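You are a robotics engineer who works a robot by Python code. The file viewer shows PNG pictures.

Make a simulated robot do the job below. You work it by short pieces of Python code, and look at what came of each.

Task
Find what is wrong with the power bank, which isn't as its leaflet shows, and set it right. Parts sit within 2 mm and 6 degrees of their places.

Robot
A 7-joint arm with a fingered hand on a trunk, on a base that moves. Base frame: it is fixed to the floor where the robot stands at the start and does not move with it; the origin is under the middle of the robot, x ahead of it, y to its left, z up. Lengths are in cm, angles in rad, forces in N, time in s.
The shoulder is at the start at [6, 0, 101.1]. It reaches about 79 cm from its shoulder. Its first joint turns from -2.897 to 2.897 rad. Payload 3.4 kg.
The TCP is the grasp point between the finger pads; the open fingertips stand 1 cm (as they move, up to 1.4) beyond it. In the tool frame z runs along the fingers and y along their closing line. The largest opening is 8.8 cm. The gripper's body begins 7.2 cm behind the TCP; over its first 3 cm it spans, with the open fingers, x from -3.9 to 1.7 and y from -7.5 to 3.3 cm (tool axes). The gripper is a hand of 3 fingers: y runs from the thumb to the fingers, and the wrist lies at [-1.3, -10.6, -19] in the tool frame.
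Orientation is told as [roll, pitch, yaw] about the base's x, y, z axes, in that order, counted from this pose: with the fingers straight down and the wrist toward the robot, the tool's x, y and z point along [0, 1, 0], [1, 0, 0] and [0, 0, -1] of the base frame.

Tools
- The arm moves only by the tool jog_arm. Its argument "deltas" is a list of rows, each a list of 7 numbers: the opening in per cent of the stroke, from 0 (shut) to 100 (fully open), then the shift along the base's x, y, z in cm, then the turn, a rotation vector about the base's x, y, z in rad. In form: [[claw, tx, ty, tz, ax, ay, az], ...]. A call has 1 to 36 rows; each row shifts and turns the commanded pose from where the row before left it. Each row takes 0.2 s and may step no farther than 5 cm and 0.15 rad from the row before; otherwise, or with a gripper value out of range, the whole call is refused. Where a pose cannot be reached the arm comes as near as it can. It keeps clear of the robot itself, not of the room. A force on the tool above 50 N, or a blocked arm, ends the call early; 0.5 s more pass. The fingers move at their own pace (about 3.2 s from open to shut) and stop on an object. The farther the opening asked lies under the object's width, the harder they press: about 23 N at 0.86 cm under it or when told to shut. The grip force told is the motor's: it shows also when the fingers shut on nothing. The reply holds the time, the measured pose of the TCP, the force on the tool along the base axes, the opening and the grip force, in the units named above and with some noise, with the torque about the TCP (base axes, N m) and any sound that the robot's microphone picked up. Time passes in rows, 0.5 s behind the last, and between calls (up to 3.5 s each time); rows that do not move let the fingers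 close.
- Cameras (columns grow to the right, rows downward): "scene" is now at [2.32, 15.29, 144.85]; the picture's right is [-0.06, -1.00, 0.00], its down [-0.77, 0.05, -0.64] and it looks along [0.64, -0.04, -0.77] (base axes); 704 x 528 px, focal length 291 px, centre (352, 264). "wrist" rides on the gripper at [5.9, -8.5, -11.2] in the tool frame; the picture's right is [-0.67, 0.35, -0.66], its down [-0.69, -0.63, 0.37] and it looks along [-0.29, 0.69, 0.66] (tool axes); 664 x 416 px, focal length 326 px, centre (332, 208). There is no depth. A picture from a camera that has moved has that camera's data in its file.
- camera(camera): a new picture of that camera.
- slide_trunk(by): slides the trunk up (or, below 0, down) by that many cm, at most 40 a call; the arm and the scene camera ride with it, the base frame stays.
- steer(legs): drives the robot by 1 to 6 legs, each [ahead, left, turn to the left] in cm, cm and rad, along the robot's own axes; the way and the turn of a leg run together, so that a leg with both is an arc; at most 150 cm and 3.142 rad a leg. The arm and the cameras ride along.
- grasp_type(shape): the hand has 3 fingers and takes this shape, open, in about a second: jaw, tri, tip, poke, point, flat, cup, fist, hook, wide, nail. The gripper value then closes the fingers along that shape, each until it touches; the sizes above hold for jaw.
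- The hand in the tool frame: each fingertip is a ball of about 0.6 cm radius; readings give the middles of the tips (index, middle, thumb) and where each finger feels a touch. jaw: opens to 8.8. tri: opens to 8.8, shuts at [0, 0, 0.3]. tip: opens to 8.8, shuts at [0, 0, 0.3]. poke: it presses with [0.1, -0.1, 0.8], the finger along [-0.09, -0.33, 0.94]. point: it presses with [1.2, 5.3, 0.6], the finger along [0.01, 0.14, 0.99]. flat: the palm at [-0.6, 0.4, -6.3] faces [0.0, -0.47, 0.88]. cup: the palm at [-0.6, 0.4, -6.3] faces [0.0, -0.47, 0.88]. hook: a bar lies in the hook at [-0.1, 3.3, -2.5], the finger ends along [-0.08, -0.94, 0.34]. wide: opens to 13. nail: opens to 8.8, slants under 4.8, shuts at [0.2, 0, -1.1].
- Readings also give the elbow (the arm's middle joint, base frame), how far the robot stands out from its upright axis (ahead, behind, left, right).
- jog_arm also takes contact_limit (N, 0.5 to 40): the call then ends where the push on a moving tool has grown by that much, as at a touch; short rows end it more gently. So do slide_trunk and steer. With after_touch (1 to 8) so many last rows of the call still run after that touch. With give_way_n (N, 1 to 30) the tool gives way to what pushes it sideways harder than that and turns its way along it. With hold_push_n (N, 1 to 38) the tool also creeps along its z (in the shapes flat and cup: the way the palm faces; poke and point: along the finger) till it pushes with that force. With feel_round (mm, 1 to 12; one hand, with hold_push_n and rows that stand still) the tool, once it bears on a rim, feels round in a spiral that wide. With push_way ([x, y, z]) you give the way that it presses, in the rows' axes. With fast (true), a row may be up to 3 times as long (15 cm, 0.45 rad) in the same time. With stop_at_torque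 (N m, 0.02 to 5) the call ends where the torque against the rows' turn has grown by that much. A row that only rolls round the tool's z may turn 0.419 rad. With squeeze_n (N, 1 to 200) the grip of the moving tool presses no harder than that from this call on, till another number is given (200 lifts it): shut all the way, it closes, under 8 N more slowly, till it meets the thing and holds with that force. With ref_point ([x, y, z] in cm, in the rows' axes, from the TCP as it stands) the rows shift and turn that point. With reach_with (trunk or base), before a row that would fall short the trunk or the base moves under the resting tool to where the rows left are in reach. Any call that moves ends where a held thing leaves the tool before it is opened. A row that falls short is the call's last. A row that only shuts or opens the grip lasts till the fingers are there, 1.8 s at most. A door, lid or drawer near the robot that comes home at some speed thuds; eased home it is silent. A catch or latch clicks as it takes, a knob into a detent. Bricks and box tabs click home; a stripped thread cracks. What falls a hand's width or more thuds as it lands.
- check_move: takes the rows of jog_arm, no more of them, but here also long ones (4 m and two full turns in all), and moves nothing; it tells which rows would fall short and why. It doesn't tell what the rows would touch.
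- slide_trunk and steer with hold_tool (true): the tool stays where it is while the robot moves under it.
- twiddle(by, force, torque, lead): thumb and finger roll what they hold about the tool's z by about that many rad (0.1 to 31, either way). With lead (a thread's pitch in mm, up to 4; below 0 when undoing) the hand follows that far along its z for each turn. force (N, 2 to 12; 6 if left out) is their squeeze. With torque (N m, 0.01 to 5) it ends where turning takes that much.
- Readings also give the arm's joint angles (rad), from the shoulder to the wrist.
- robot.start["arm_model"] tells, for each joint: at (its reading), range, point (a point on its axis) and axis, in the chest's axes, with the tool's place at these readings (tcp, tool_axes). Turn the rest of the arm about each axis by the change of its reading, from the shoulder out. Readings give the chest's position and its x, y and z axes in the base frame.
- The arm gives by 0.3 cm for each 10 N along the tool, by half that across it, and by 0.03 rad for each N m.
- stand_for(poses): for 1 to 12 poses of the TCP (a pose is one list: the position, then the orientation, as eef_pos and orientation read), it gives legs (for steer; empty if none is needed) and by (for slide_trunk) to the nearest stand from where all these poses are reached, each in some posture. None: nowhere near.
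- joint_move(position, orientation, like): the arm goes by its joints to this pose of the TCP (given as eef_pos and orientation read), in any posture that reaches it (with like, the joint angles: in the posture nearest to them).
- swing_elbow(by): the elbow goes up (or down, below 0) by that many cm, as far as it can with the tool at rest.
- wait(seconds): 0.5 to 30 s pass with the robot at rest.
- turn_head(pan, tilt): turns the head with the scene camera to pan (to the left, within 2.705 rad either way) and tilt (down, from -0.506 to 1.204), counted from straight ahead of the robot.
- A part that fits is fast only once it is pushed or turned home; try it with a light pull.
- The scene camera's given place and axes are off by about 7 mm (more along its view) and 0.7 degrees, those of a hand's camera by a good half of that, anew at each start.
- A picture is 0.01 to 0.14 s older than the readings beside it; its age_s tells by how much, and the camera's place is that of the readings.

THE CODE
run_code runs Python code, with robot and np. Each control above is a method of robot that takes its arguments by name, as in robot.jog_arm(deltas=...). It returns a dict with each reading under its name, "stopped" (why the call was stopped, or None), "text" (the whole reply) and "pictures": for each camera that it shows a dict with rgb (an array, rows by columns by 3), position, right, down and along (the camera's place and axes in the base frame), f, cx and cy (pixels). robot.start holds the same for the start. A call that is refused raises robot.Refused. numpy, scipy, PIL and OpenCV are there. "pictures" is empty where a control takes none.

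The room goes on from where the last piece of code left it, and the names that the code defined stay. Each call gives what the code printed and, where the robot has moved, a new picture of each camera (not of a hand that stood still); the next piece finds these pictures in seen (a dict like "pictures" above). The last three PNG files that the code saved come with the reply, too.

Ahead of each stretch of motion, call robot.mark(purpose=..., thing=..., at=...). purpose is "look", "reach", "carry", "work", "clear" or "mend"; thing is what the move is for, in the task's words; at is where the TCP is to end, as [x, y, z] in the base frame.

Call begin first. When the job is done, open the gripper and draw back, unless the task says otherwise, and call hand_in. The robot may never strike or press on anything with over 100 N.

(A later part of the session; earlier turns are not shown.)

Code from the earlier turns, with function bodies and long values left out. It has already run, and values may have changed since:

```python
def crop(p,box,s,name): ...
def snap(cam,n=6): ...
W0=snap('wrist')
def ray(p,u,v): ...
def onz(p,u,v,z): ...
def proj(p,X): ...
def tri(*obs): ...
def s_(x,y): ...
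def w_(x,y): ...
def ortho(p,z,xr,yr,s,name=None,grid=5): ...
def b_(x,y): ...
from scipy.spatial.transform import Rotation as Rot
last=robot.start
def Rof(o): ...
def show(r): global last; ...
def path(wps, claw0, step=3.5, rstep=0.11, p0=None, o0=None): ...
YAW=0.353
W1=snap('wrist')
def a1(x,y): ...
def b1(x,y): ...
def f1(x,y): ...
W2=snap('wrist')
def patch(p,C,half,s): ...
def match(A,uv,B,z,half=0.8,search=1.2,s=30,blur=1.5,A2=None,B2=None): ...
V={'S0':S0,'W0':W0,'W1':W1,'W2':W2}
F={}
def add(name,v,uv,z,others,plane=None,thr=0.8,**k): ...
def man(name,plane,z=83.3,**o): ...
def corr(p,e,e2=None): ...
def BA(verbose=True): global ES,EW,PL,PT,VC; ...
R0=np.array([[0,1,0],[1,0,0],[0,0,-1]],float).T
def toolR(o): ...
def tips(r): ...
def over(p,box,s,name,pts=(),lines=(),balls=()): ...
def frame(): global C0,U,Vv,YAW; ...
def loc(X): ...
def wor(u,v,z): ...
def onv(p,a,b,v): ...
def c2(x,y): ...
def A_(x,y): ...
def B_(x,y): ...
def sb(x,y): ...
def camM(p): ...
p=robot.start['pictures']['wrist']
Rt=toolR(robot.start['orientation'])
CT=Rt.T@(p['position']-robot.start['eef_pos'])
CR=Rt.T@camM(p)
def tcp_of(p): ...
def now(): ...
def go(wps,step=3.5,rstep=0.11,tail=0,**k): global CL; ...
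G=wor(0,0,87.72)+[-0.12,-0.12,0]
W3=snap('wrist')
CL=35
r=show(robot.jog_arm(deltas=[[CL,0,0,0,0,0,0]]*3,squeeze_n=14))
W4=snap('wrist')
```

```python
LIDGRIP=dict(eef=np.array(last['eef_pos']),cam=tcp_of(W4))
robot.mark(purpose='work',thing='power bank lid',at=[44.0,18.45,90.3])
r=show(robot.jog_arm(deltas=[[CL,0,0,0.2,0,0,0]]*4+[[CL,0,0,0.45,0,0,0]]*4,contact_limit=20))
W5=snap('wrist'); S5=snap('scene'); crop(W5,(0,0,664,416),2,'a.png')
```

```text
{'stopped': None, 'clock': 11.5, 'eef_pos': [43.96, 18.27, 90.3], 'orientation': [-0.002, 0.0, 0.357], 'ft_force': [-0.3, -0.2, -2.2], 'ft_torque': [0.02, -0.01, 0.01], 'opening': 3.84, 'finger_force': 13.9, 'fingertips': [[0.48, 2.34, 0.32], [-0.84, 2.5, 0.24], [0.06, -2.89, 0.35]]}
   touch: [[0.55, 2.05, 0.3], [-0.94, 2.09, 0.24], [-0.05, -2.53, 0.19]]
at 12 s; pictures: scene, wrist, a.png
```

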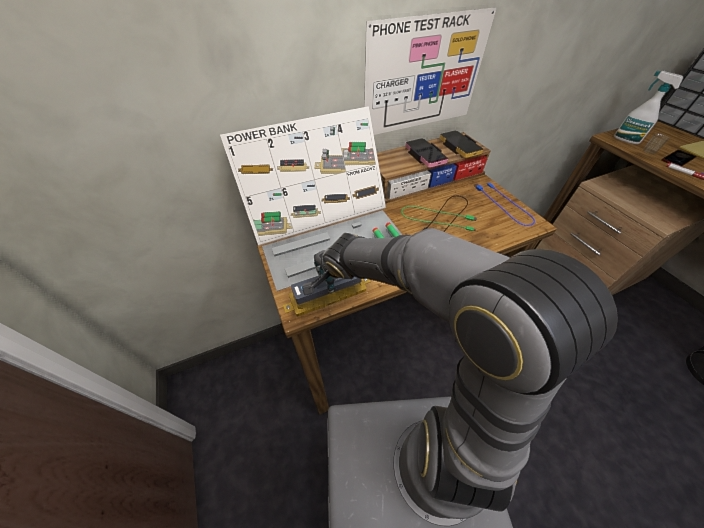

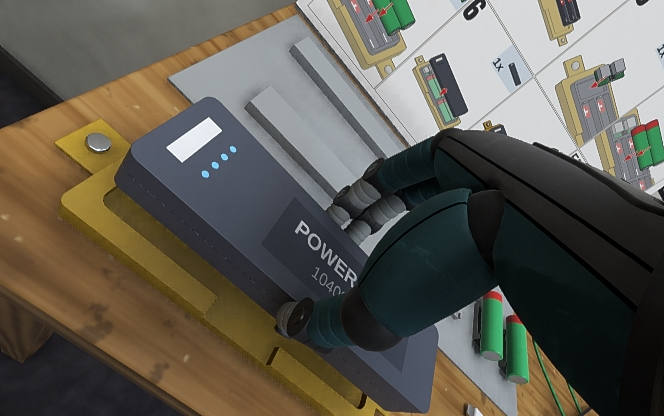

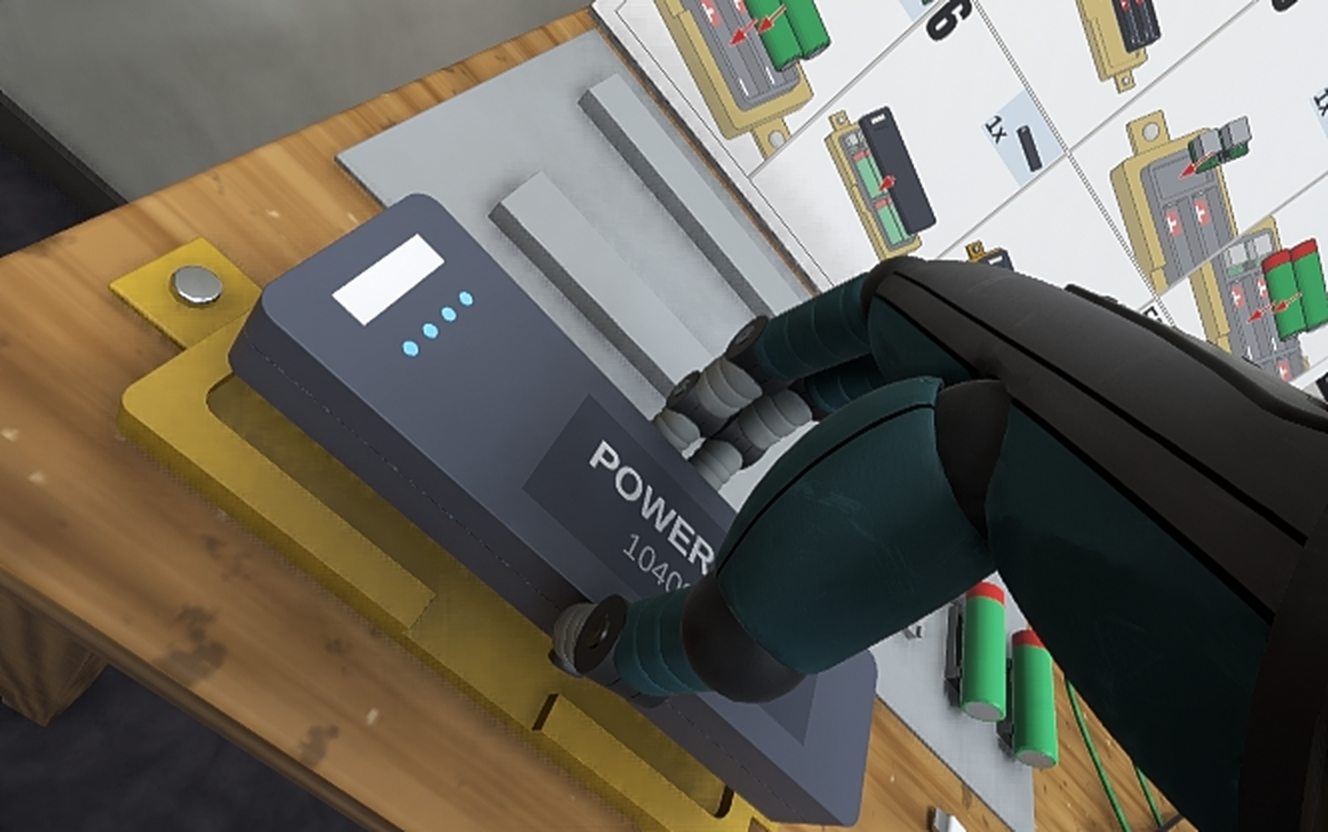

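```python
r=show(robot.wait(seconds=1.0))
W5=snap('wrist',10); print(tcp_of(W5))
V['W3']=W3; V['W5']=W5
VC['W3']=corr(W3,EW); VC['W5']=corr(W5,EW)
def track(v,names,src='W2',thr=.9,search=.5):
    for k in names:
        s=src if src in F[k]['obs'] else 'W1' if 'W1' in F[k]['obs'] else list(F[k]['obs'])[0]
        q,sc=match(VC[s],F[k]['obs'][s],VC[v],PT[k][2],half=.6 if k!='white' else 1.3,search=search)
        if sc>thr and 5<q[0]<659 and 5<q[1]<411: F[k]['obs'][v]=q; print(k,round(sc,2),end='; ')
    print()
tab=[k for k in PT if F[k]['plane'] in('table','mat','screw')]
track('W3',tab+[k for k in PT if F[k]['plane']=='lid']); track('W5',tab)
BA(False); frame()
def gam(p,g=0.55):
    q=dict(p); q['rgb']=(255*(p['rgb']/255.)**g).astype(np.uint8); return q
tc=np.array(last['eef_pos'])+np.array(last['touch'])@toolR(last['orientation']).T
over(gam(VC['W5']),(230,260,380,380),8,'a.png',tc,balls=tips(last))
over(gam(VC['W5']),(300,160,420,260),9,'b.png',tc,balls=tips(last))
crop(gam(S5),(280,245,380,320),11,'c.png')
```

```text
{'stopped': None, 'clock': 12.6, 'eef_pos': [43.96, 18.27, 90.3], 'orientation': [-0.001, 0.0, 0.357], 'ft_force': [1.0, 0.1, -1.5], 'ft_torque': [0.01, 0.01, -0.01], 'opening': 3.79, 'finger_force': 14.0, 'fingertips': [[0.49, 2.36, 0.4], [-0.94, 2.5, 0.37], [0.06, -2.89, 0.35]]}
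   mean force: [0.27, -0.15, -1.7]
   touch: [[0.44, 2.06, 0.47], [-0.91, 2.15, 0.32], [-0.01, -2.46, 0.21]]
(array([43.96598275, 18.42744316, 90.31611041]), array([0.00075159, 0.0016086 , 0.35588897]))
screwL 0.98; matNL 0.99; t2 0.94; t3 0.97; t4 0.99; t5 0.99; tm 0.98; sp1 0.99; sp2 0.99; white 1.0; w1 1.0; w2 0.99; lab2 0.97; POW 0.98; 104 0.98; 
screwL 0.99; matNL 0.99; matFL 0.98; t2 0.97; t3 0.99; t4 1.0; t5 0.99; tm 0.98; sp1 0.99; sp2 0.99; sp3 0.98; 
cost 26.48118492308548 265 
ES [ 1.0180e-01 -5.0790e-01 -1.9913e+00  7.5000e-03  5.0000e-04  5.7000e-03] 
EW [-0.0734  0.0091  0.6127  0.0014  0.002  -0.0016] [0.2054 0.1952 0.407  0.0031 0.0016 0.0019] 
 {'lid': np.float64(88.01), 'mat': np.float64(85.16), 'screw': np.float64(85.39), 'table': np.float64(84.96)} [0.36 0.37 0.37 0.37]
frame [44.29 18.63  0.  ] 0.3507
at 13 s; pictures: scene, wrist, a.png, b.png, c.png
```

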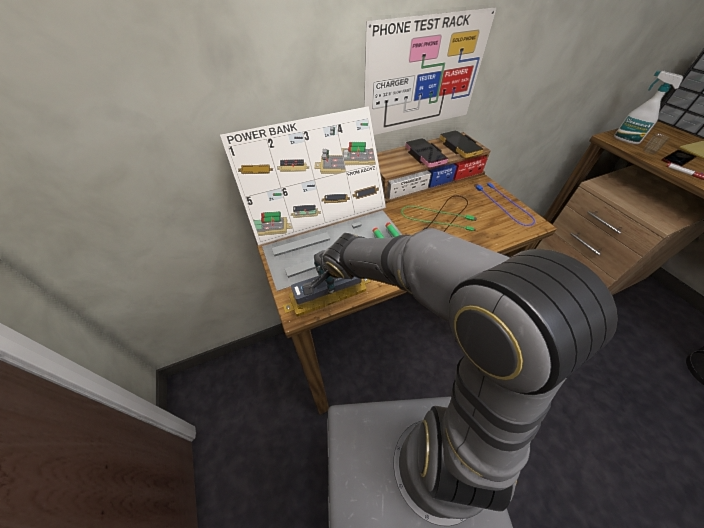

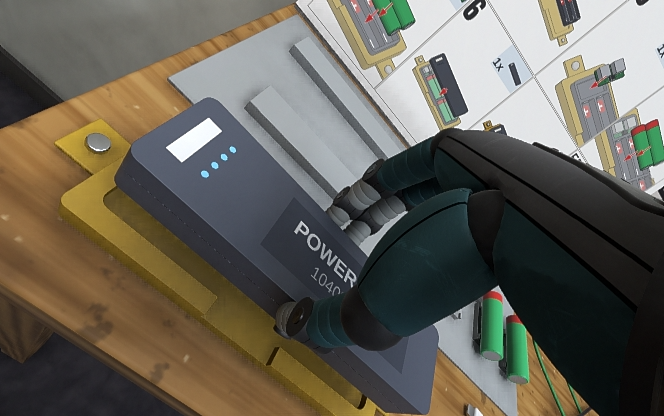

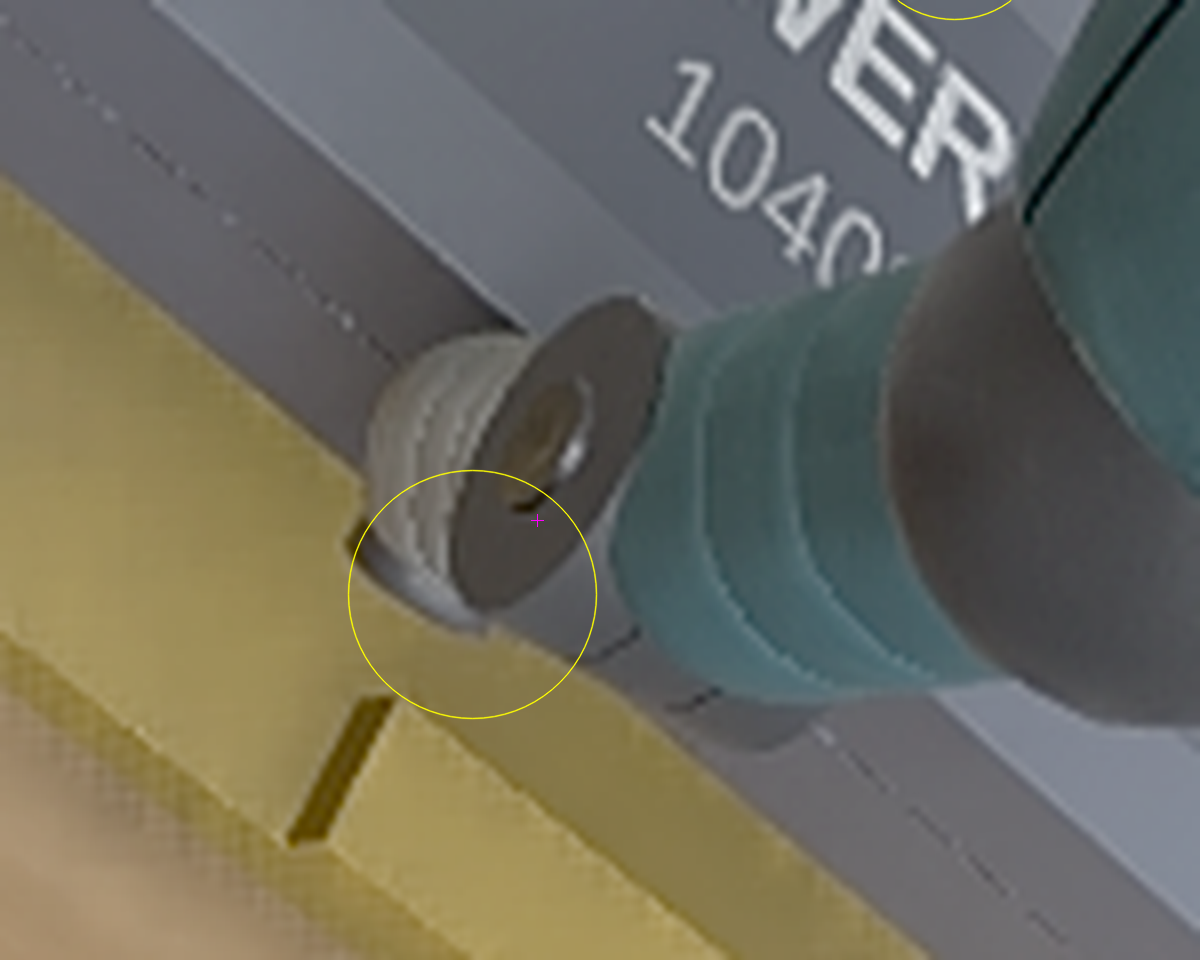

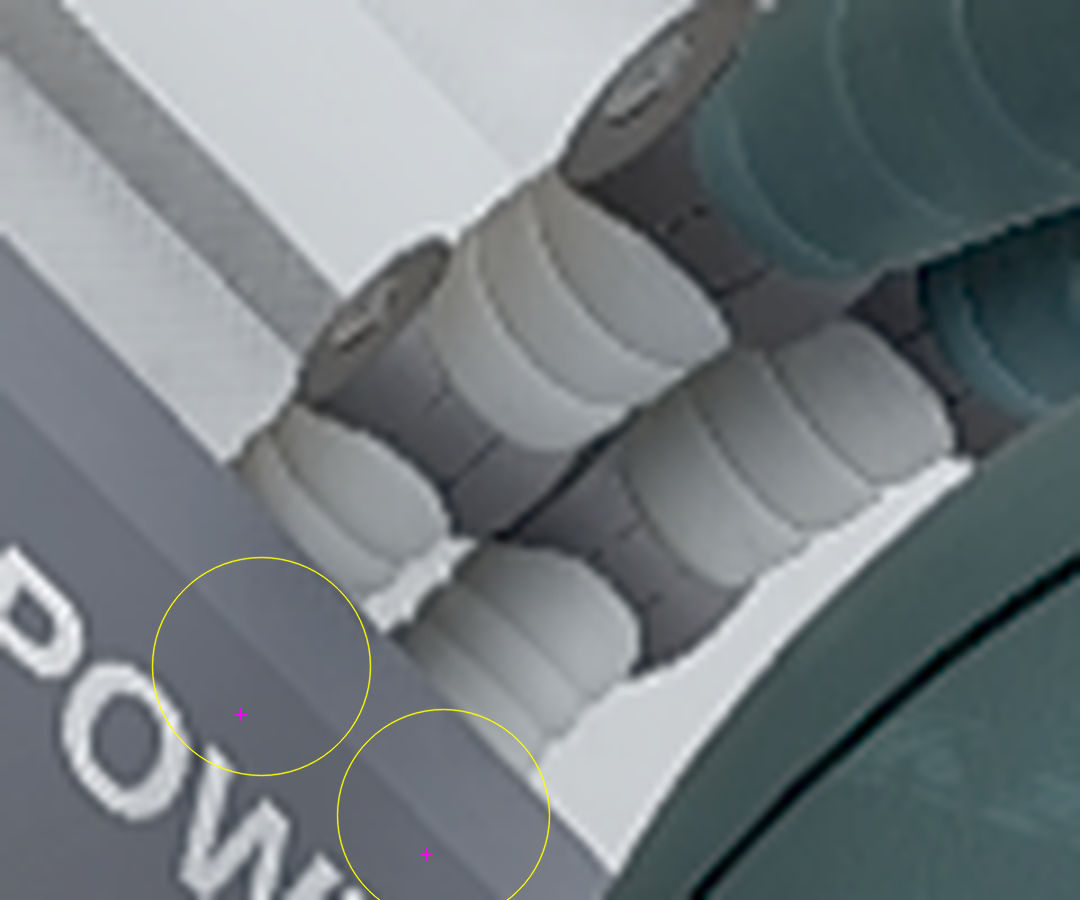

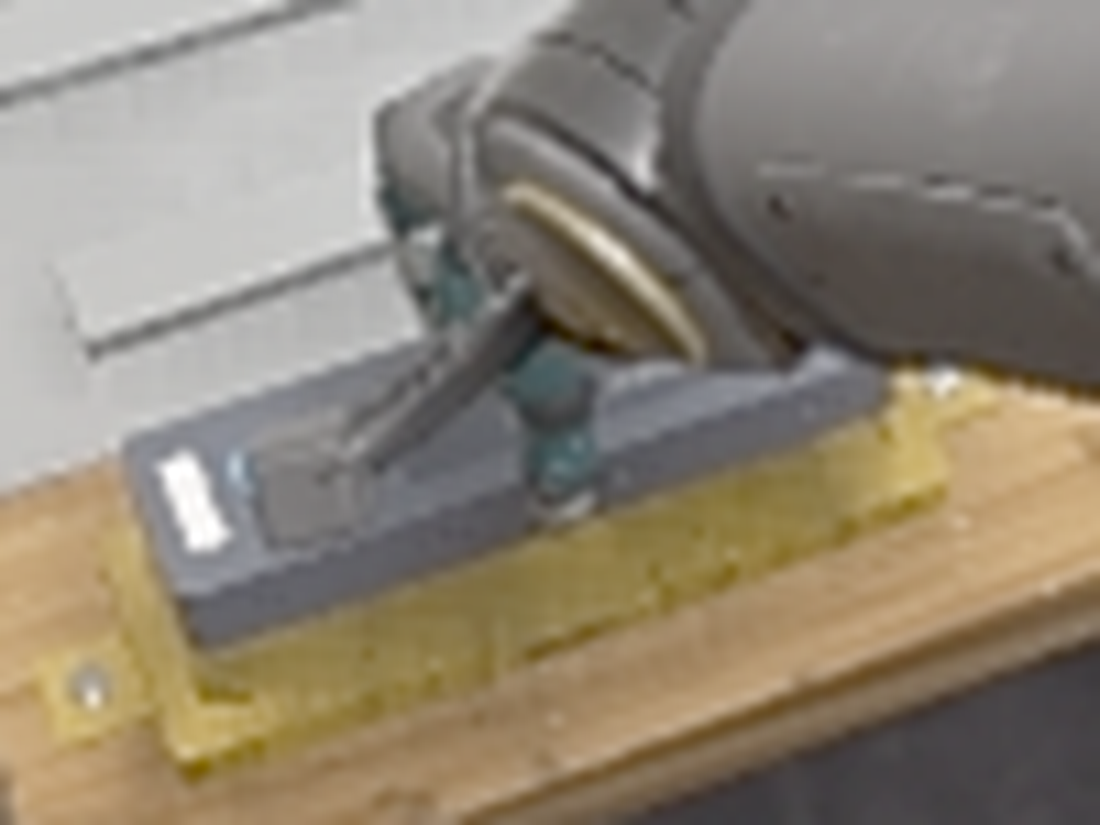

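```python
def lidpose(p,z0=None):
    # pose of the lid from its printed marks, in the base frame
    q=corr(p,EW); names=[k for k in ['white','w1','w2','lab1','lab2','POW','104']]
    return q
for k in ['w1','w2','lab2','POW','104']:
    uv=F[k]['obs']['W3']; B=dict(W4); B['rgb']=W5['rgb']
    print(k,(match(W4,uv,B,88,half=.6,search=.4)[0]-uv).round(2))
robot.mark(purpose='mend',thing='power bank',at=[44.0,18.45,87.8])
r=show(robot.jog_arm(deltas=[[CL,0,0,-0.45,0,0,0]]*4+[[CL,0,0,-0.2,0,0,0]]*4+[[CL,0,0,0,0,0,0]]*3,contact_limit=5))
W6=snap('wrist'); print(tcp_of(W6),tcp_of(W4))
```

```text
w1 [-0.65 -0.17]
w2 [-0.09  0.24]
lab2 [-0.95  1.3 ]
POW [-1.22  1.55]
104 [-1.36  1.84]
{'stopped': "stopped in row 9: the force on the tool changed by as much as was asked; the commanded pose now lies on the row's line, as far along as the tool got", 'clock': 14.9, 'eef_pos': [43.95, 18.29, 88.09], 'orientation': [0.001, 0.0, 0.359], 'ft_force': [2.4, 1.6, -2.7], 'ft_torque': [0.0, -0.05, 0.09], 'opening': 3.76, 'finger_force': 14.2, 'fingertips': [[0.55, 2.49, 0.37], [-0.94, 2.5, 0.37], [0.06, -2.78, 0.28]]}
   touch: [[0.51, 2.1, 0.42], [-0.88, 2.05, 0.42], [-0.03, -2.54, 0.23]]
(array([43.95212877, 18.40744957, 88.14490029]), array([ 1.85559102e-04, -2.16669554e-04,  3.57770954e-01])) (array([44.03379125, 18.52308771, 87.74854956]), array([-0.00098562,  0.00133996,  0.35517294]))
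at 15 s; pictures: scene, wrist
```

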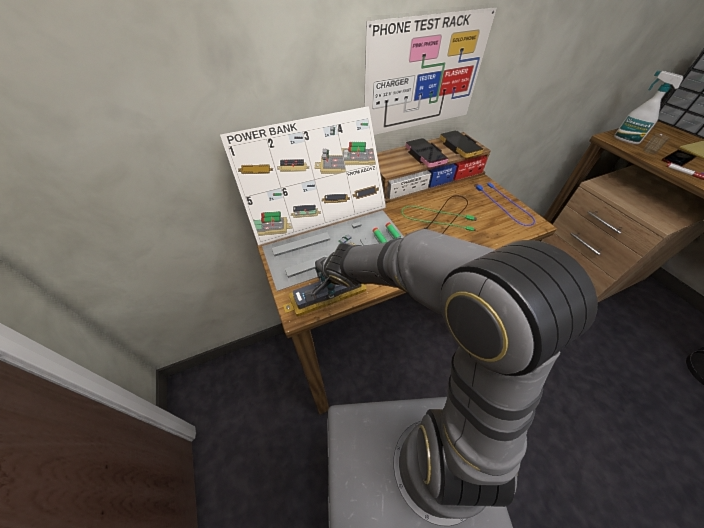

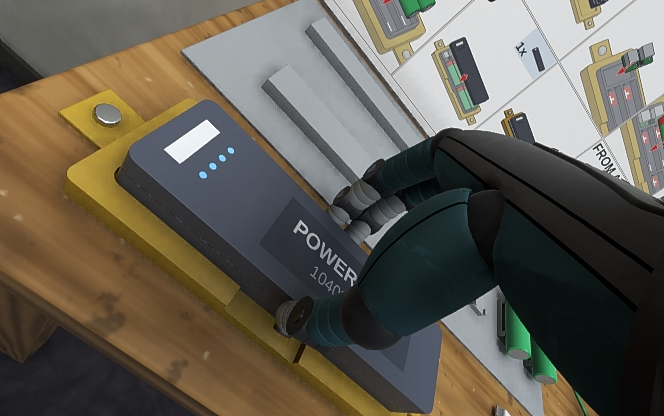

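```python
r=show(robot.jog_arm(deltas=[[CL,0.08,0.07,-0.1,0,0,0],[CL,0,0,-0.12,0,0,0],[CL,0,0,-0.1,0,0,0]]+[[CL,0,0,0,0,0,0]]*3,contact_limit=8))
print(now())
if last['eef_pos'][2]<87.95:
    CL=62; r=show(robot.jog_arm(deltas=[[CL,0,0,0,0,0,0]]*2))
W6=snap('wrist'); print(tcp_of(W6))
```

```text
{'stopped': None, 'clock': 16.2, 'eef_pos': [44.06, 18.46, 87.93], 'orientation': [0.001, 0.0, 0.359], 'ft_force': [-1.6, -1.4, -0.1], 'ft_torque': [0.01, -0.02, 0.03], 'opening': 3.75, 'finger_force': 13.9, 'fingertips': [[0.47, 2.5, 0.38], [-0.94, 2.5, 0.37], [-0.02, -2.85, 0.31]]}
   mean force: [-0.58, -0.43, -0.56]
   touch: [[0.54, 2.07, 0.4], [-0.84, 2.15, 0.4], [0.06, -2.5, 0.36]]
(array([44.21988963, 18.53009517, 87.76678962]), array([-0.00250587,  0.00142035,  0.35950426]))
{'stopped': None, 'clock': 17.8, 'eef_pos': [44.2, 18.5, 87.83], 'orientation': [0.0, 0.0, 0.356], 'ft_force': [0.0, -0.1, -0.3], 'ft_torque': [0.04, 0.0, -0.01], 'opening': 5.7, 'finger_force': 0.3, 'fingertips': [[0.48, 3.33, 0.34], [-0.84, 3.39, 0.38], [0.02, -3.36, 0.32]]}
   mean force: [0.16, 0.07, 0.37]
(array([44.16846344, 18.51068925, 87.76098494]), array([-0.00175866,  0.00158753,  0.35684408]))
at 18 s; pictures: scene, wrist
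```

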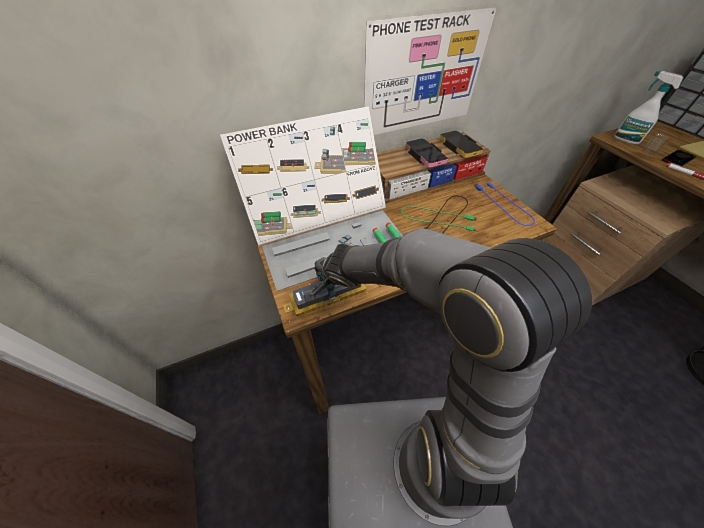

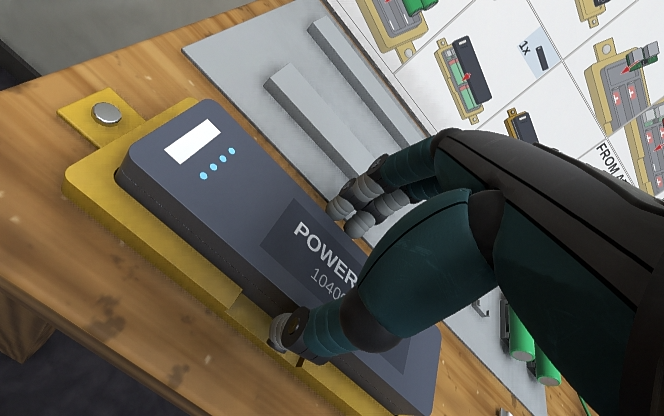

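```python
def lidcheck(p,ref='W3',names=('screwL','t3','t4','t5','w1','w2','lab2','POW','104')):
    q=corr(p,EW)
    for k in names:
        uv,sc=match(VC[ref],F[k]['obs'][ref],q,PT[k][2],half=.6,search=.6)
        if uv is not None: print(k,(loc(onz(q,*uv,PT[k][2]))-loc(PT[k])).round(2),round(sc,2))
lidcheck(W6)
robot.mark(purpose='mend',thing='power bank lid',at=[43.95,18.4,88.15])
r=show(robot.jog_arm(deltas=[[CL,-0.22,-0.08,0.35,0,0,0]]))
CL=35
r=show(robot.jog_arm(deltas=[[CL,0,0,0,0,0,0]]*3,squeeze_n=4))
W7=snap('wrist'); print(tcp_of(W7))
crop(gam(W7),(200,150,450,416),4,'a.png')
```

```text
screwL [0.03 0.   0.  ] 0.99
t3 [ 0.06 -0.02  0.  ] 0.99
t4 [0.04 0.   0.  ] 1.0
t5 [ 0.04 -0.01  0.  ] 0.99
w1 [0.04 0.04 0.  ] 1.0
w2 [0.06 0.03 0.  ] 0.99
lab2 [0.06 0.03 0.  ] 1.0
POW [0.07 0.05 0.  ] 0.98
104 [0.07 0.04 0.  ] 0.97
{'stopped': None, 'clock': 18.4, 'eef_pos': [43.76, 18.29, 88.17], 'orientation': [0.0, 0.0, 0.356], 'ft_force': [0.0, 0.8, -0.5], 'ft_torque': [-0.03, 0.0, 0.0], 'opening': 5.65, 'finger_force': 0.1, 'fingertips': [[0.57, 3.23, 0.41], [-0.84, 3.39, 0.38], [0.02, -3.36, 0.32]]}
{'stopped': None, 'clock': 19.8, 'eef_pos': [43.79, 18.3, 88.18], 'orientation': [-0.002, 0.0, 0.356], 'ft_force': [0.8, -0.2, -0.4], 'ft_torque': [0.0, -0.04, -0.01], 'opening': 4.21, 'finger_force': 3.7, 'fingertips': [[0.47, 2.68, 0.31], [-0.95, 2.7, 0.28], [-0.07, -2.83, 0.22]]}
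   mean force: [0.47, 0.09, 0.16]
   touch: [[0.52, 2.28, 0.37], [-0.83, 2.21, 0.39], [-0.01, -2.24, 0.21]]
(array([43.93831208, 18.42642086, 88.03846432]), array([-0.00155889,  0.00056706,  0.35680773]))
at 20 s; pictures: scene, wrist, a.png
```

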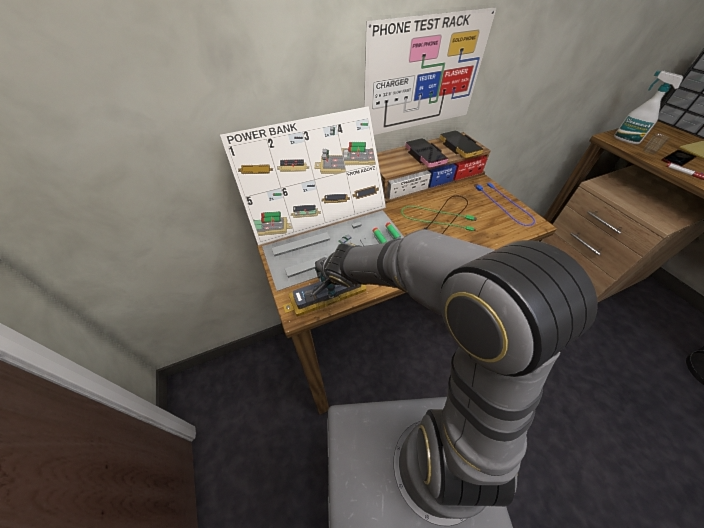

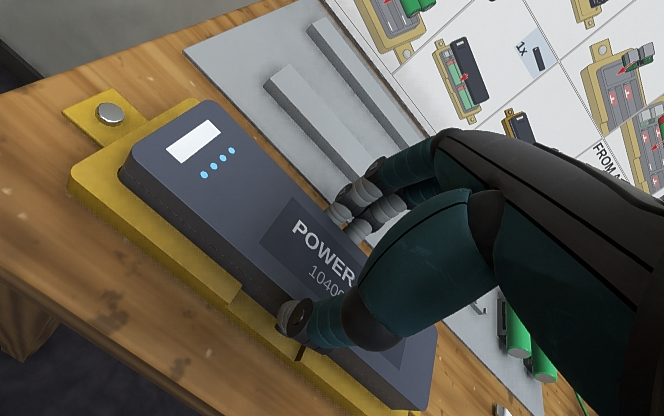

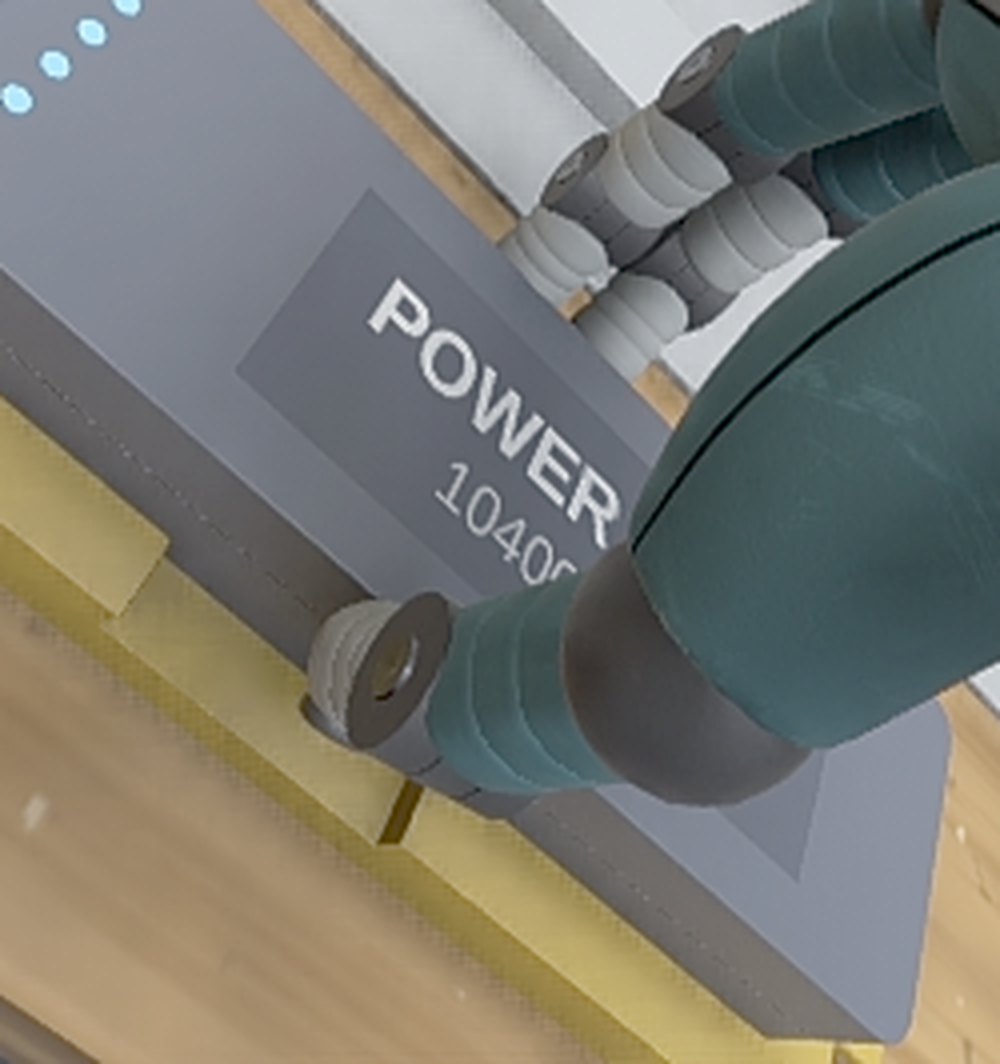

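```python
LIDGRIP=dict(eef=np.array(last['eef_pos']),cam=tcp_of(W7))
robot.mark(purpose='work',thing='power bank lid',at=[43.85,18.35,88.8])
r=show(robot.jog_arm(deltas=[[CL,0,0,0.2,0,0,0]]*3+[[CL,0,0,0,0,0,0]]*2))
W8=snap('wrist'); print(tcp_of(W8))
crop(gam(W8),(50,80,450,416),3,'a.png')
```

```text
{'stopped': None, 'clock': 21.3, 'eef_pos': [43.9, 18.35, 88.78], 'orientation': [0.0, 0.0, 0.356], 'ft_force': [-0.2, -0.1, -1.0], 'ft_torque': [0.03, 0.02, 0.0], 'opening': 4.2, 'finger_force': 4.4, 'fingertips': [[0.47, 2.68, 0.31], [-0.85, 2.65, 0.33], [-0.07, -2.83, 0.22]]}
   mean force: [-0.23, -0.1, -1.39]
   touch: [[0.49, 2.3, 0.32], [-0.89, 2.25, 0.35], [0.01, -2.37, 0.21]]
(array([44.00797879, 18.50544396, 88.78388534]), array([ 4.04595391e-04, -2.47922609e-04,  3.56327930e-01]))
at 21 s; pictures: scene, wrist, a.png
```

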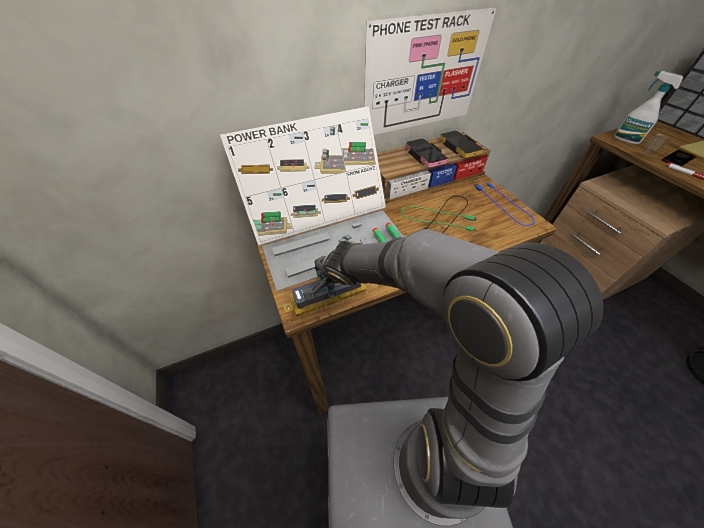

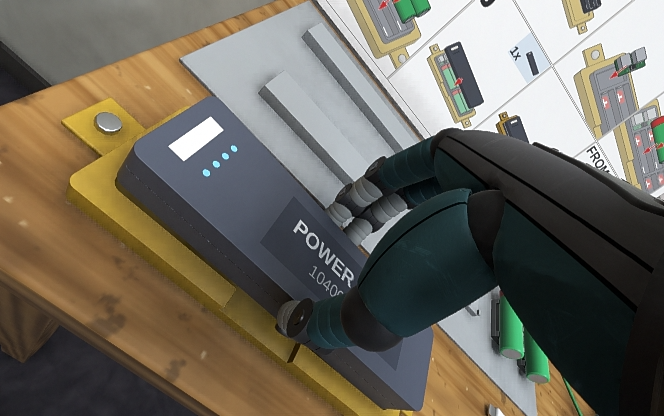

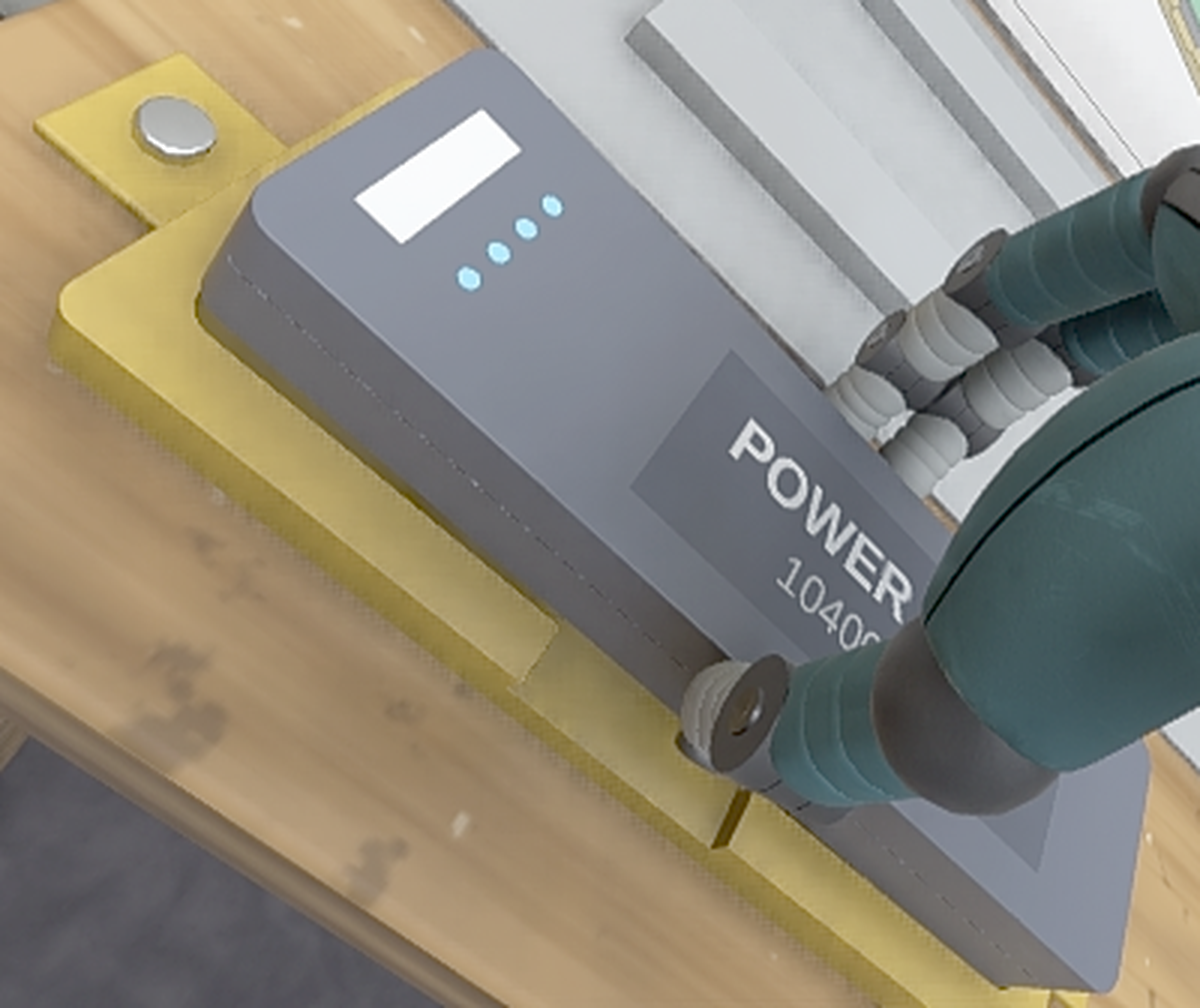

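```python
robot.mark(purpose='mend',thing='power bank',at=[43.85,18.35,88.45])
r=show(robot.jog_arm(deltas=[[CL,0,0,-0.15,0,0,0]]*2+[[CL,0,0,0,0,0,0]]*5,squeeze_n=1.6))
W9=snap('wrist'); print(tcp_of(W9))
crop(gam(W9),(50,80,450,416),3,'a.png')
over(gam(corr(W9,EW)),(260,160,420,350),6,'b.png',balls=tips(last))
```

```text
{'stopped': None, 'clock': 22.7, 'eef_pos': [43.86, 18.38, 88.43], 'orientation': [-0.001, 0.001, 0.356], 'ft_force': [0.3, 0.5, -0.8], 'ft_torque': [0.01, 0.01, 0.01], 'opening': 4.22, 'finger_force': 2.2, 'fingertips': [[0.52, 2.69, 0.42], [-0.95, 2.73, 0.31], [0.01, -2.85, 0.28]]}
   mean force: [0.35, 0.14, -1.18]
   touch: [[0.46, 2.3, 0.45], [-0.94, 2.2, 0.37], [-0.04, -2.36, 0.16]]
(array([43.89528461, 18.42725735, 88.44884299]), array([-0.00041601,  0.00091183,  0.3588276 ]))
at 23 s; pictures: scene, wrist, a.png, b.png
```

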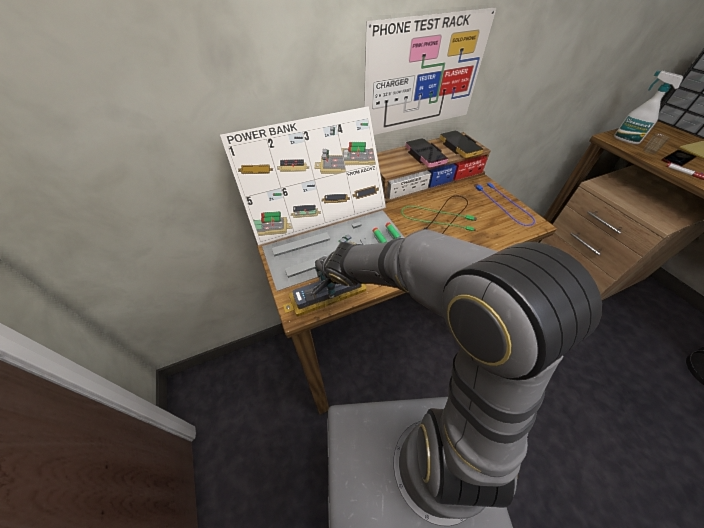

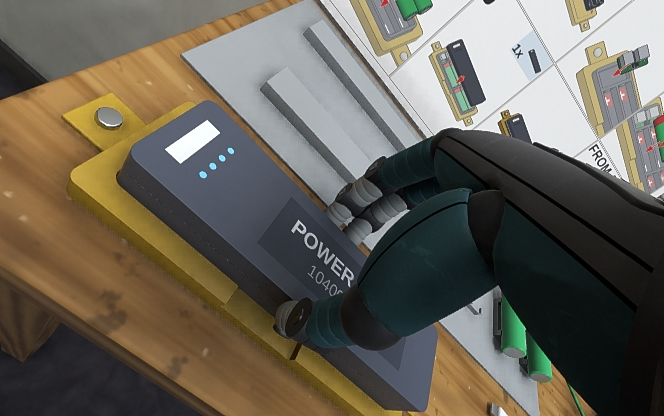

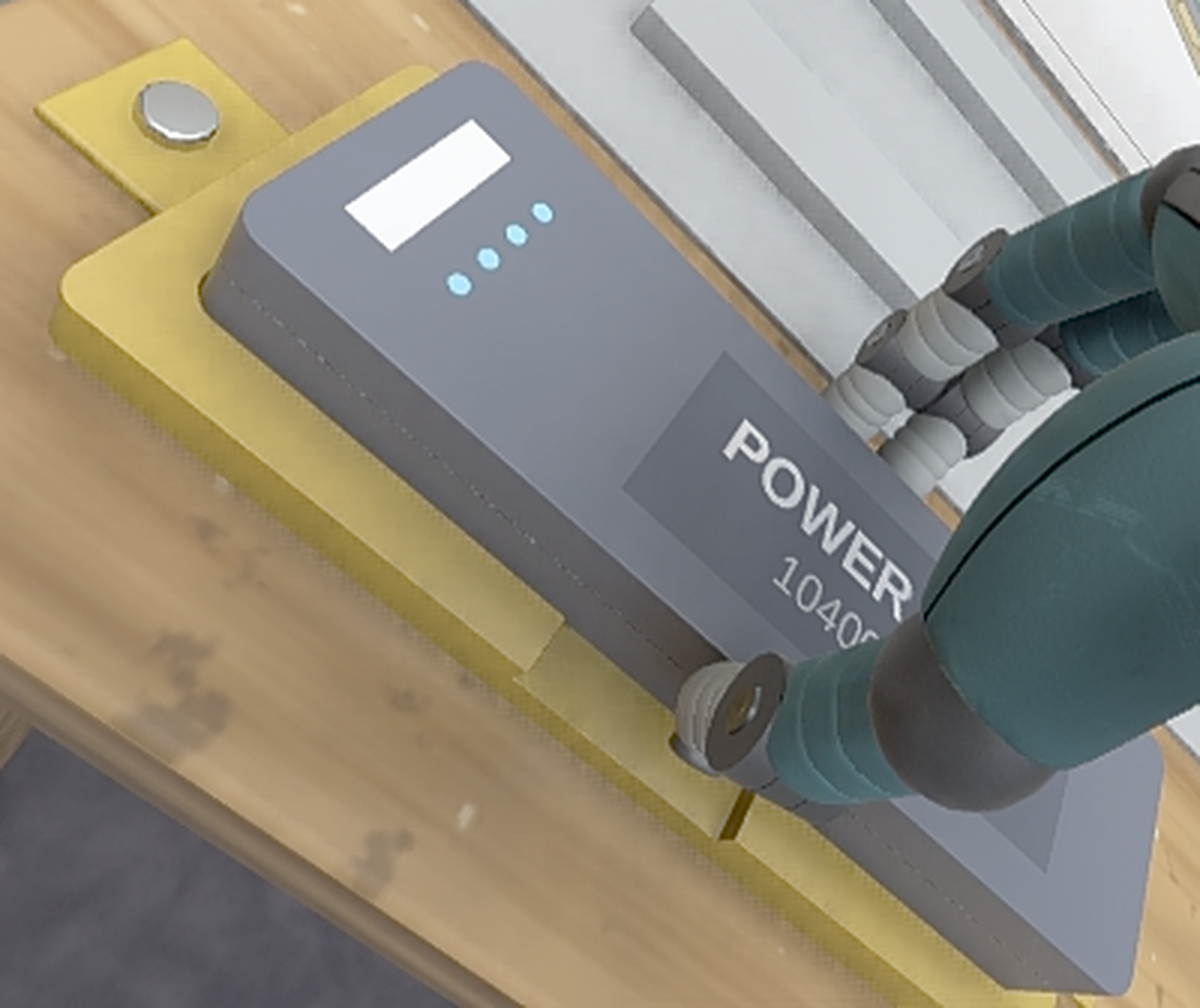

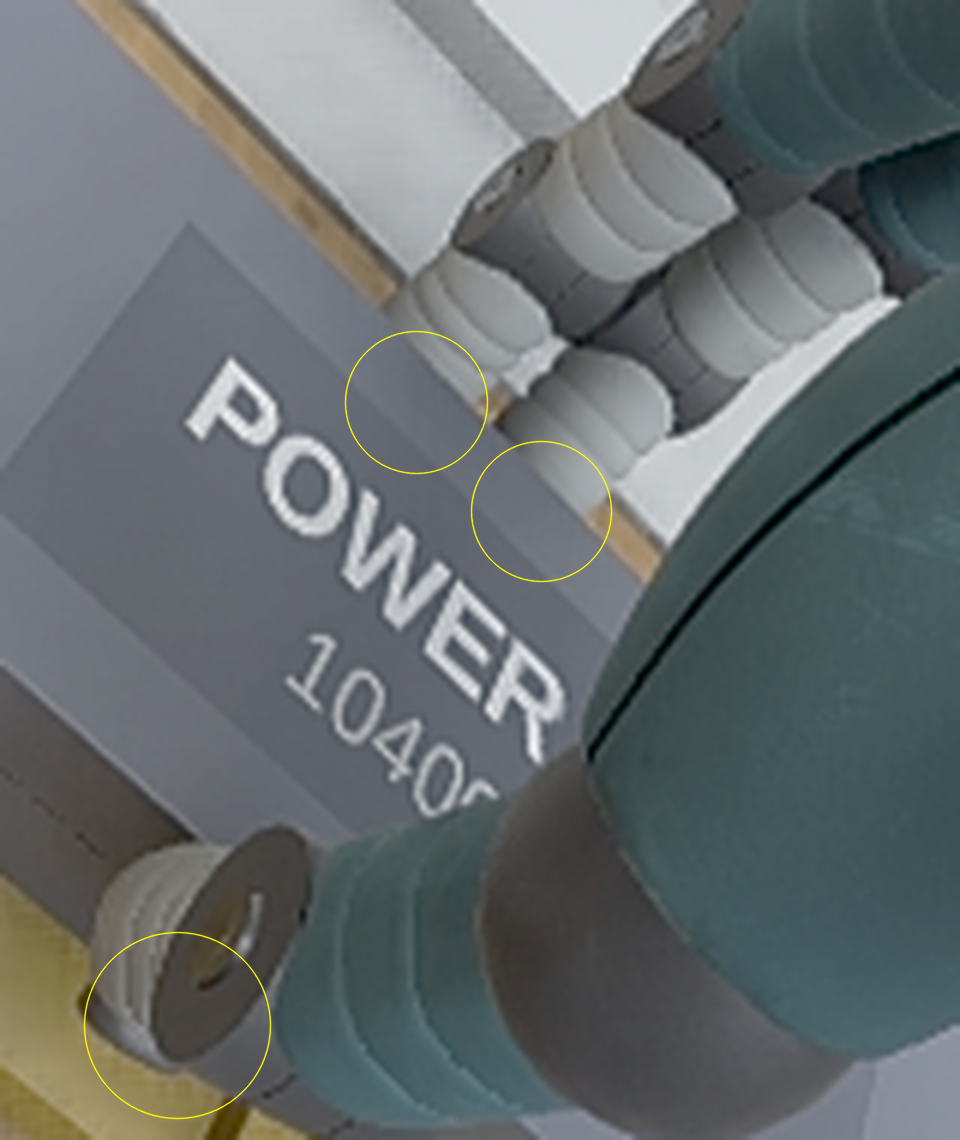

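```python
def fl(r):
    f=np.array(r.get('mean force') or r['ft_force']); t=np.array(r['ft_torque'])
    return np.array([f@U,f@Vv,f[2]]).round(1), np.array([t@U,t@Vv,t[2]]).round(2)
def st(du=0,dv=0,dz=0,rot=(0,0,0),n=1,tail=2,**k):
    global last
    d=(du*U+dv*Vv+[0,0,dz])/n; rv=(rot[0]*U+rot[1]*Vv+[0,0,rot[2]])/n
    r=robot.jog_arm(deltas=[[CL,*map(float,d),*map(float,rv)]]*n+[[CL,0,0,0,0,0,0]]*tail,**k); last=r
    print(r['stopped'],loc(r['eef_pos']),r['orientation'],'F,T',*fl(r),'op',r['opening'],r['finger_force'],'tips',r['fingertips'],'touch',r.get('touch'),[l for l in r['text'].split('\n') if any(w in l for w in ['sound','click','thud','heard'])])
    return r
robot.mark(purpose='work',thing='power bank lid',at=[43.5,18.25,88.6])
st(dz=-0.33,n=2,tail=0)
CL=25; st(squeeze_n=22)
st(dv=-0.3,n=3,contact_limit=14)
W10=snap('wrist'); crop(gam(W10),(50,80,450,416),3,'a.png')
```

```text
None [ 3.00e-02 -5.70e-01  8.81e+01] [0.0, 0.001, 0.356] F,T [-0.6  1.7  1.9] [ 0.02 -0.02  0.  ] op 4.22 1.5 tips [[0.52, 2.69, 0.42], [-0.95, 2.73, 0.31], [0.01, -2.85, 0.28]] touch [[0.46, 2.31, 0.36], [-0.93, 2.3, 0.33], [-0.04, -2.29, 0.32]] []
None [ 0.22 -0.53 88.15] [0.0, 0.001, 0.356] F,T [-1.2  1.1  0.2] [-0.03 -0.01  0.02] op 3.69 21.9 tips [[0.5, 2.64, 0.3], [-0.87, 2.58, 0.31], [0.02, -2.71, 0.37]] touch [[0.5, 2.28, 0.34], [-0.89, 2.28, 0.29], [0.03, -2.26, 0.31]] []
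None [ 0.09 -0.7  88.18] [0.0, -0.004, 0.356] F,T [ 0.2  4.4 -2.3] [ 0.12 -0.    0.03] op 3.58 22.0 tips [[0.5, 2.64, 0.3], [-0.92, 2.74, 0.44], [-0.01, -2.59, 0.16]] touch [[0.47, 2.47, 0.44], [-0.93, 2.31, 0.37], [-0.01, -2.24, 0.21]] []
at 26 s; pictures: scene, wrist, a.png
```

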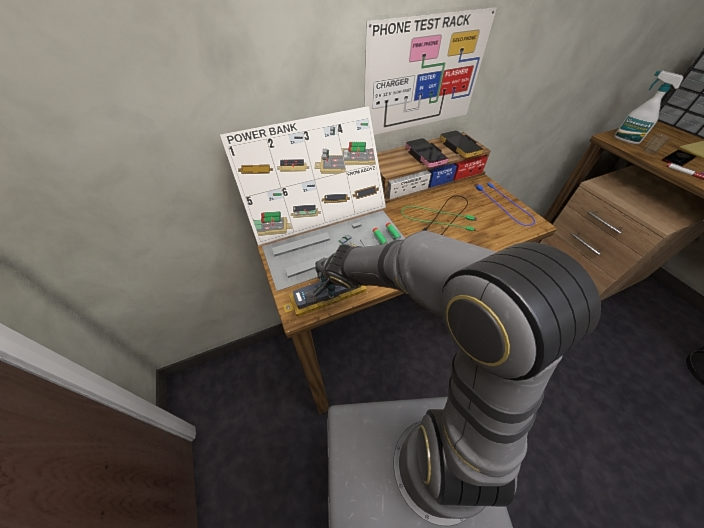

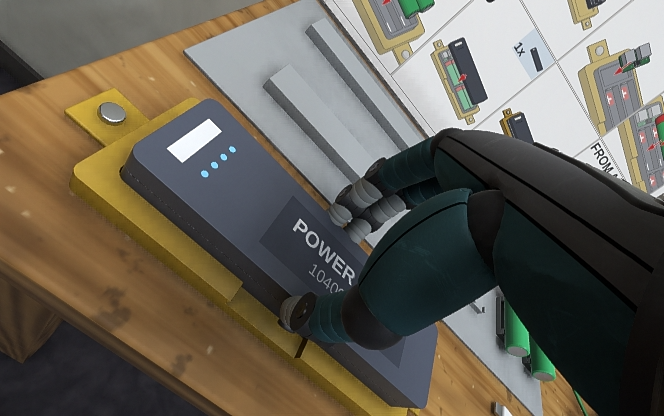

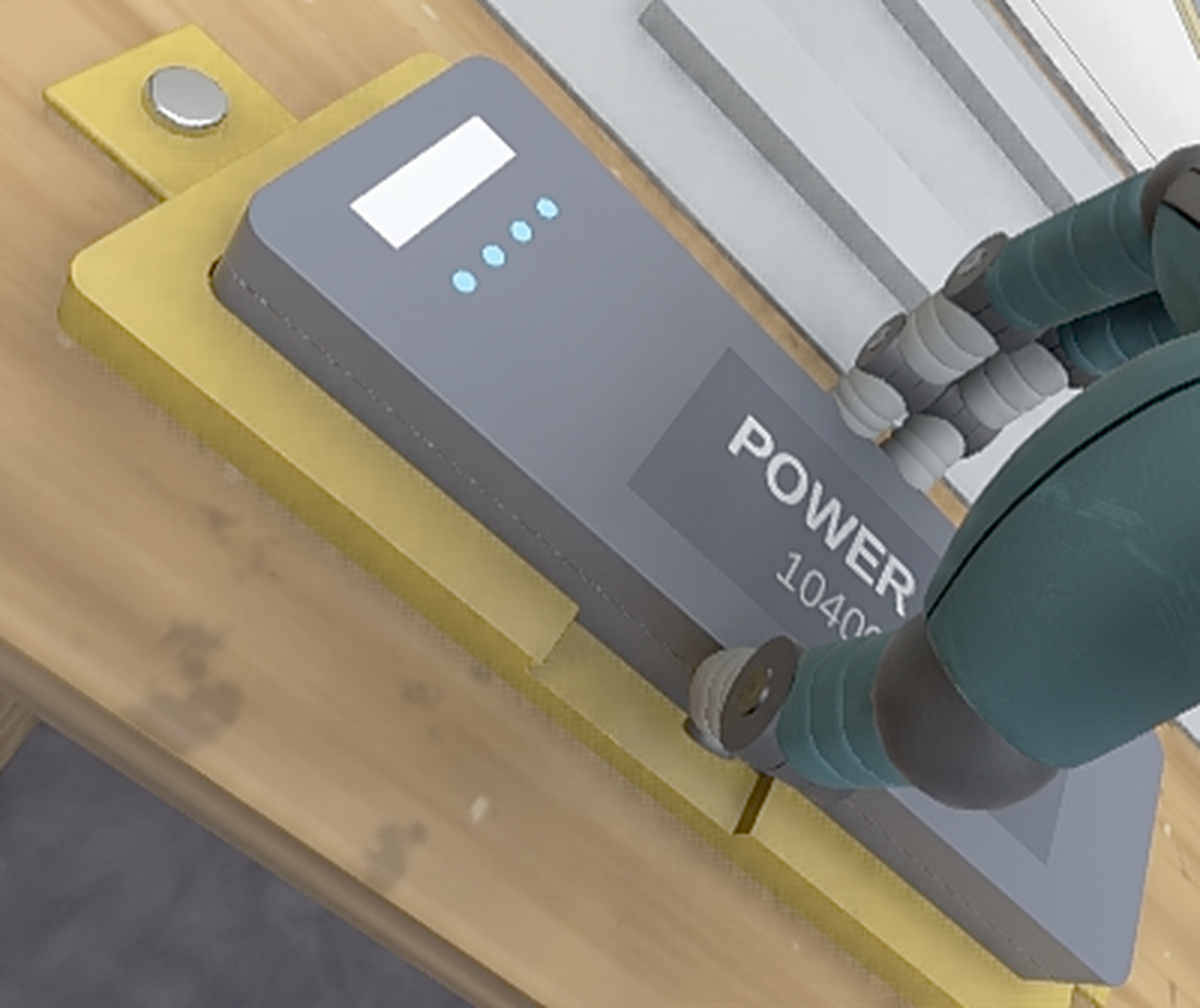

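```python
st(dv=-0.4,dz=0.03,rot=(-0.02,0,0),n=3,contact_limit=14)
st(dv=-0.05,dz=0.15,rot=(-0.02,0,0),n=2,contact_limit=14)
W10=snap('wrist'); crop(gam(W10),(50,80,450,416),3,'a.png')
```

```text
None [ 0.19 -0.95 88.23] [0.002, 0.011, 0.356] F,T [0.3 9.5 0.1] [ 0.2  -0.02 -0.01] op 3.65 22.2 tips [[0.44, 2.8, 0.38], [-0.92, 2.84, 0.35], [0.02, -2.55, 0.23]] touch [[0.53, 2.62, 0.43], [-0.94, 2.46, 0.43], [0.05, -2.08, 0.15]] ['heard: pop']
None [ 0.17 -0.85 88.42] [0.002, 0.03, 0.357] F,T [1.1 9.6 0.8] [0.18 0.01 0.01] op 3.61 22.3 tips [[0.44, 2.8, 0.38], [-0.92, 2.84, 0.35], [-0.04, -2.45, 0.32]] touch [[0.42, 2.47, 0.39], [-0.93, 2.52, 0.39], [-0.03, -2.07, 0.32]] []
at 28 s; pictures: scene, wrist, a.png
```

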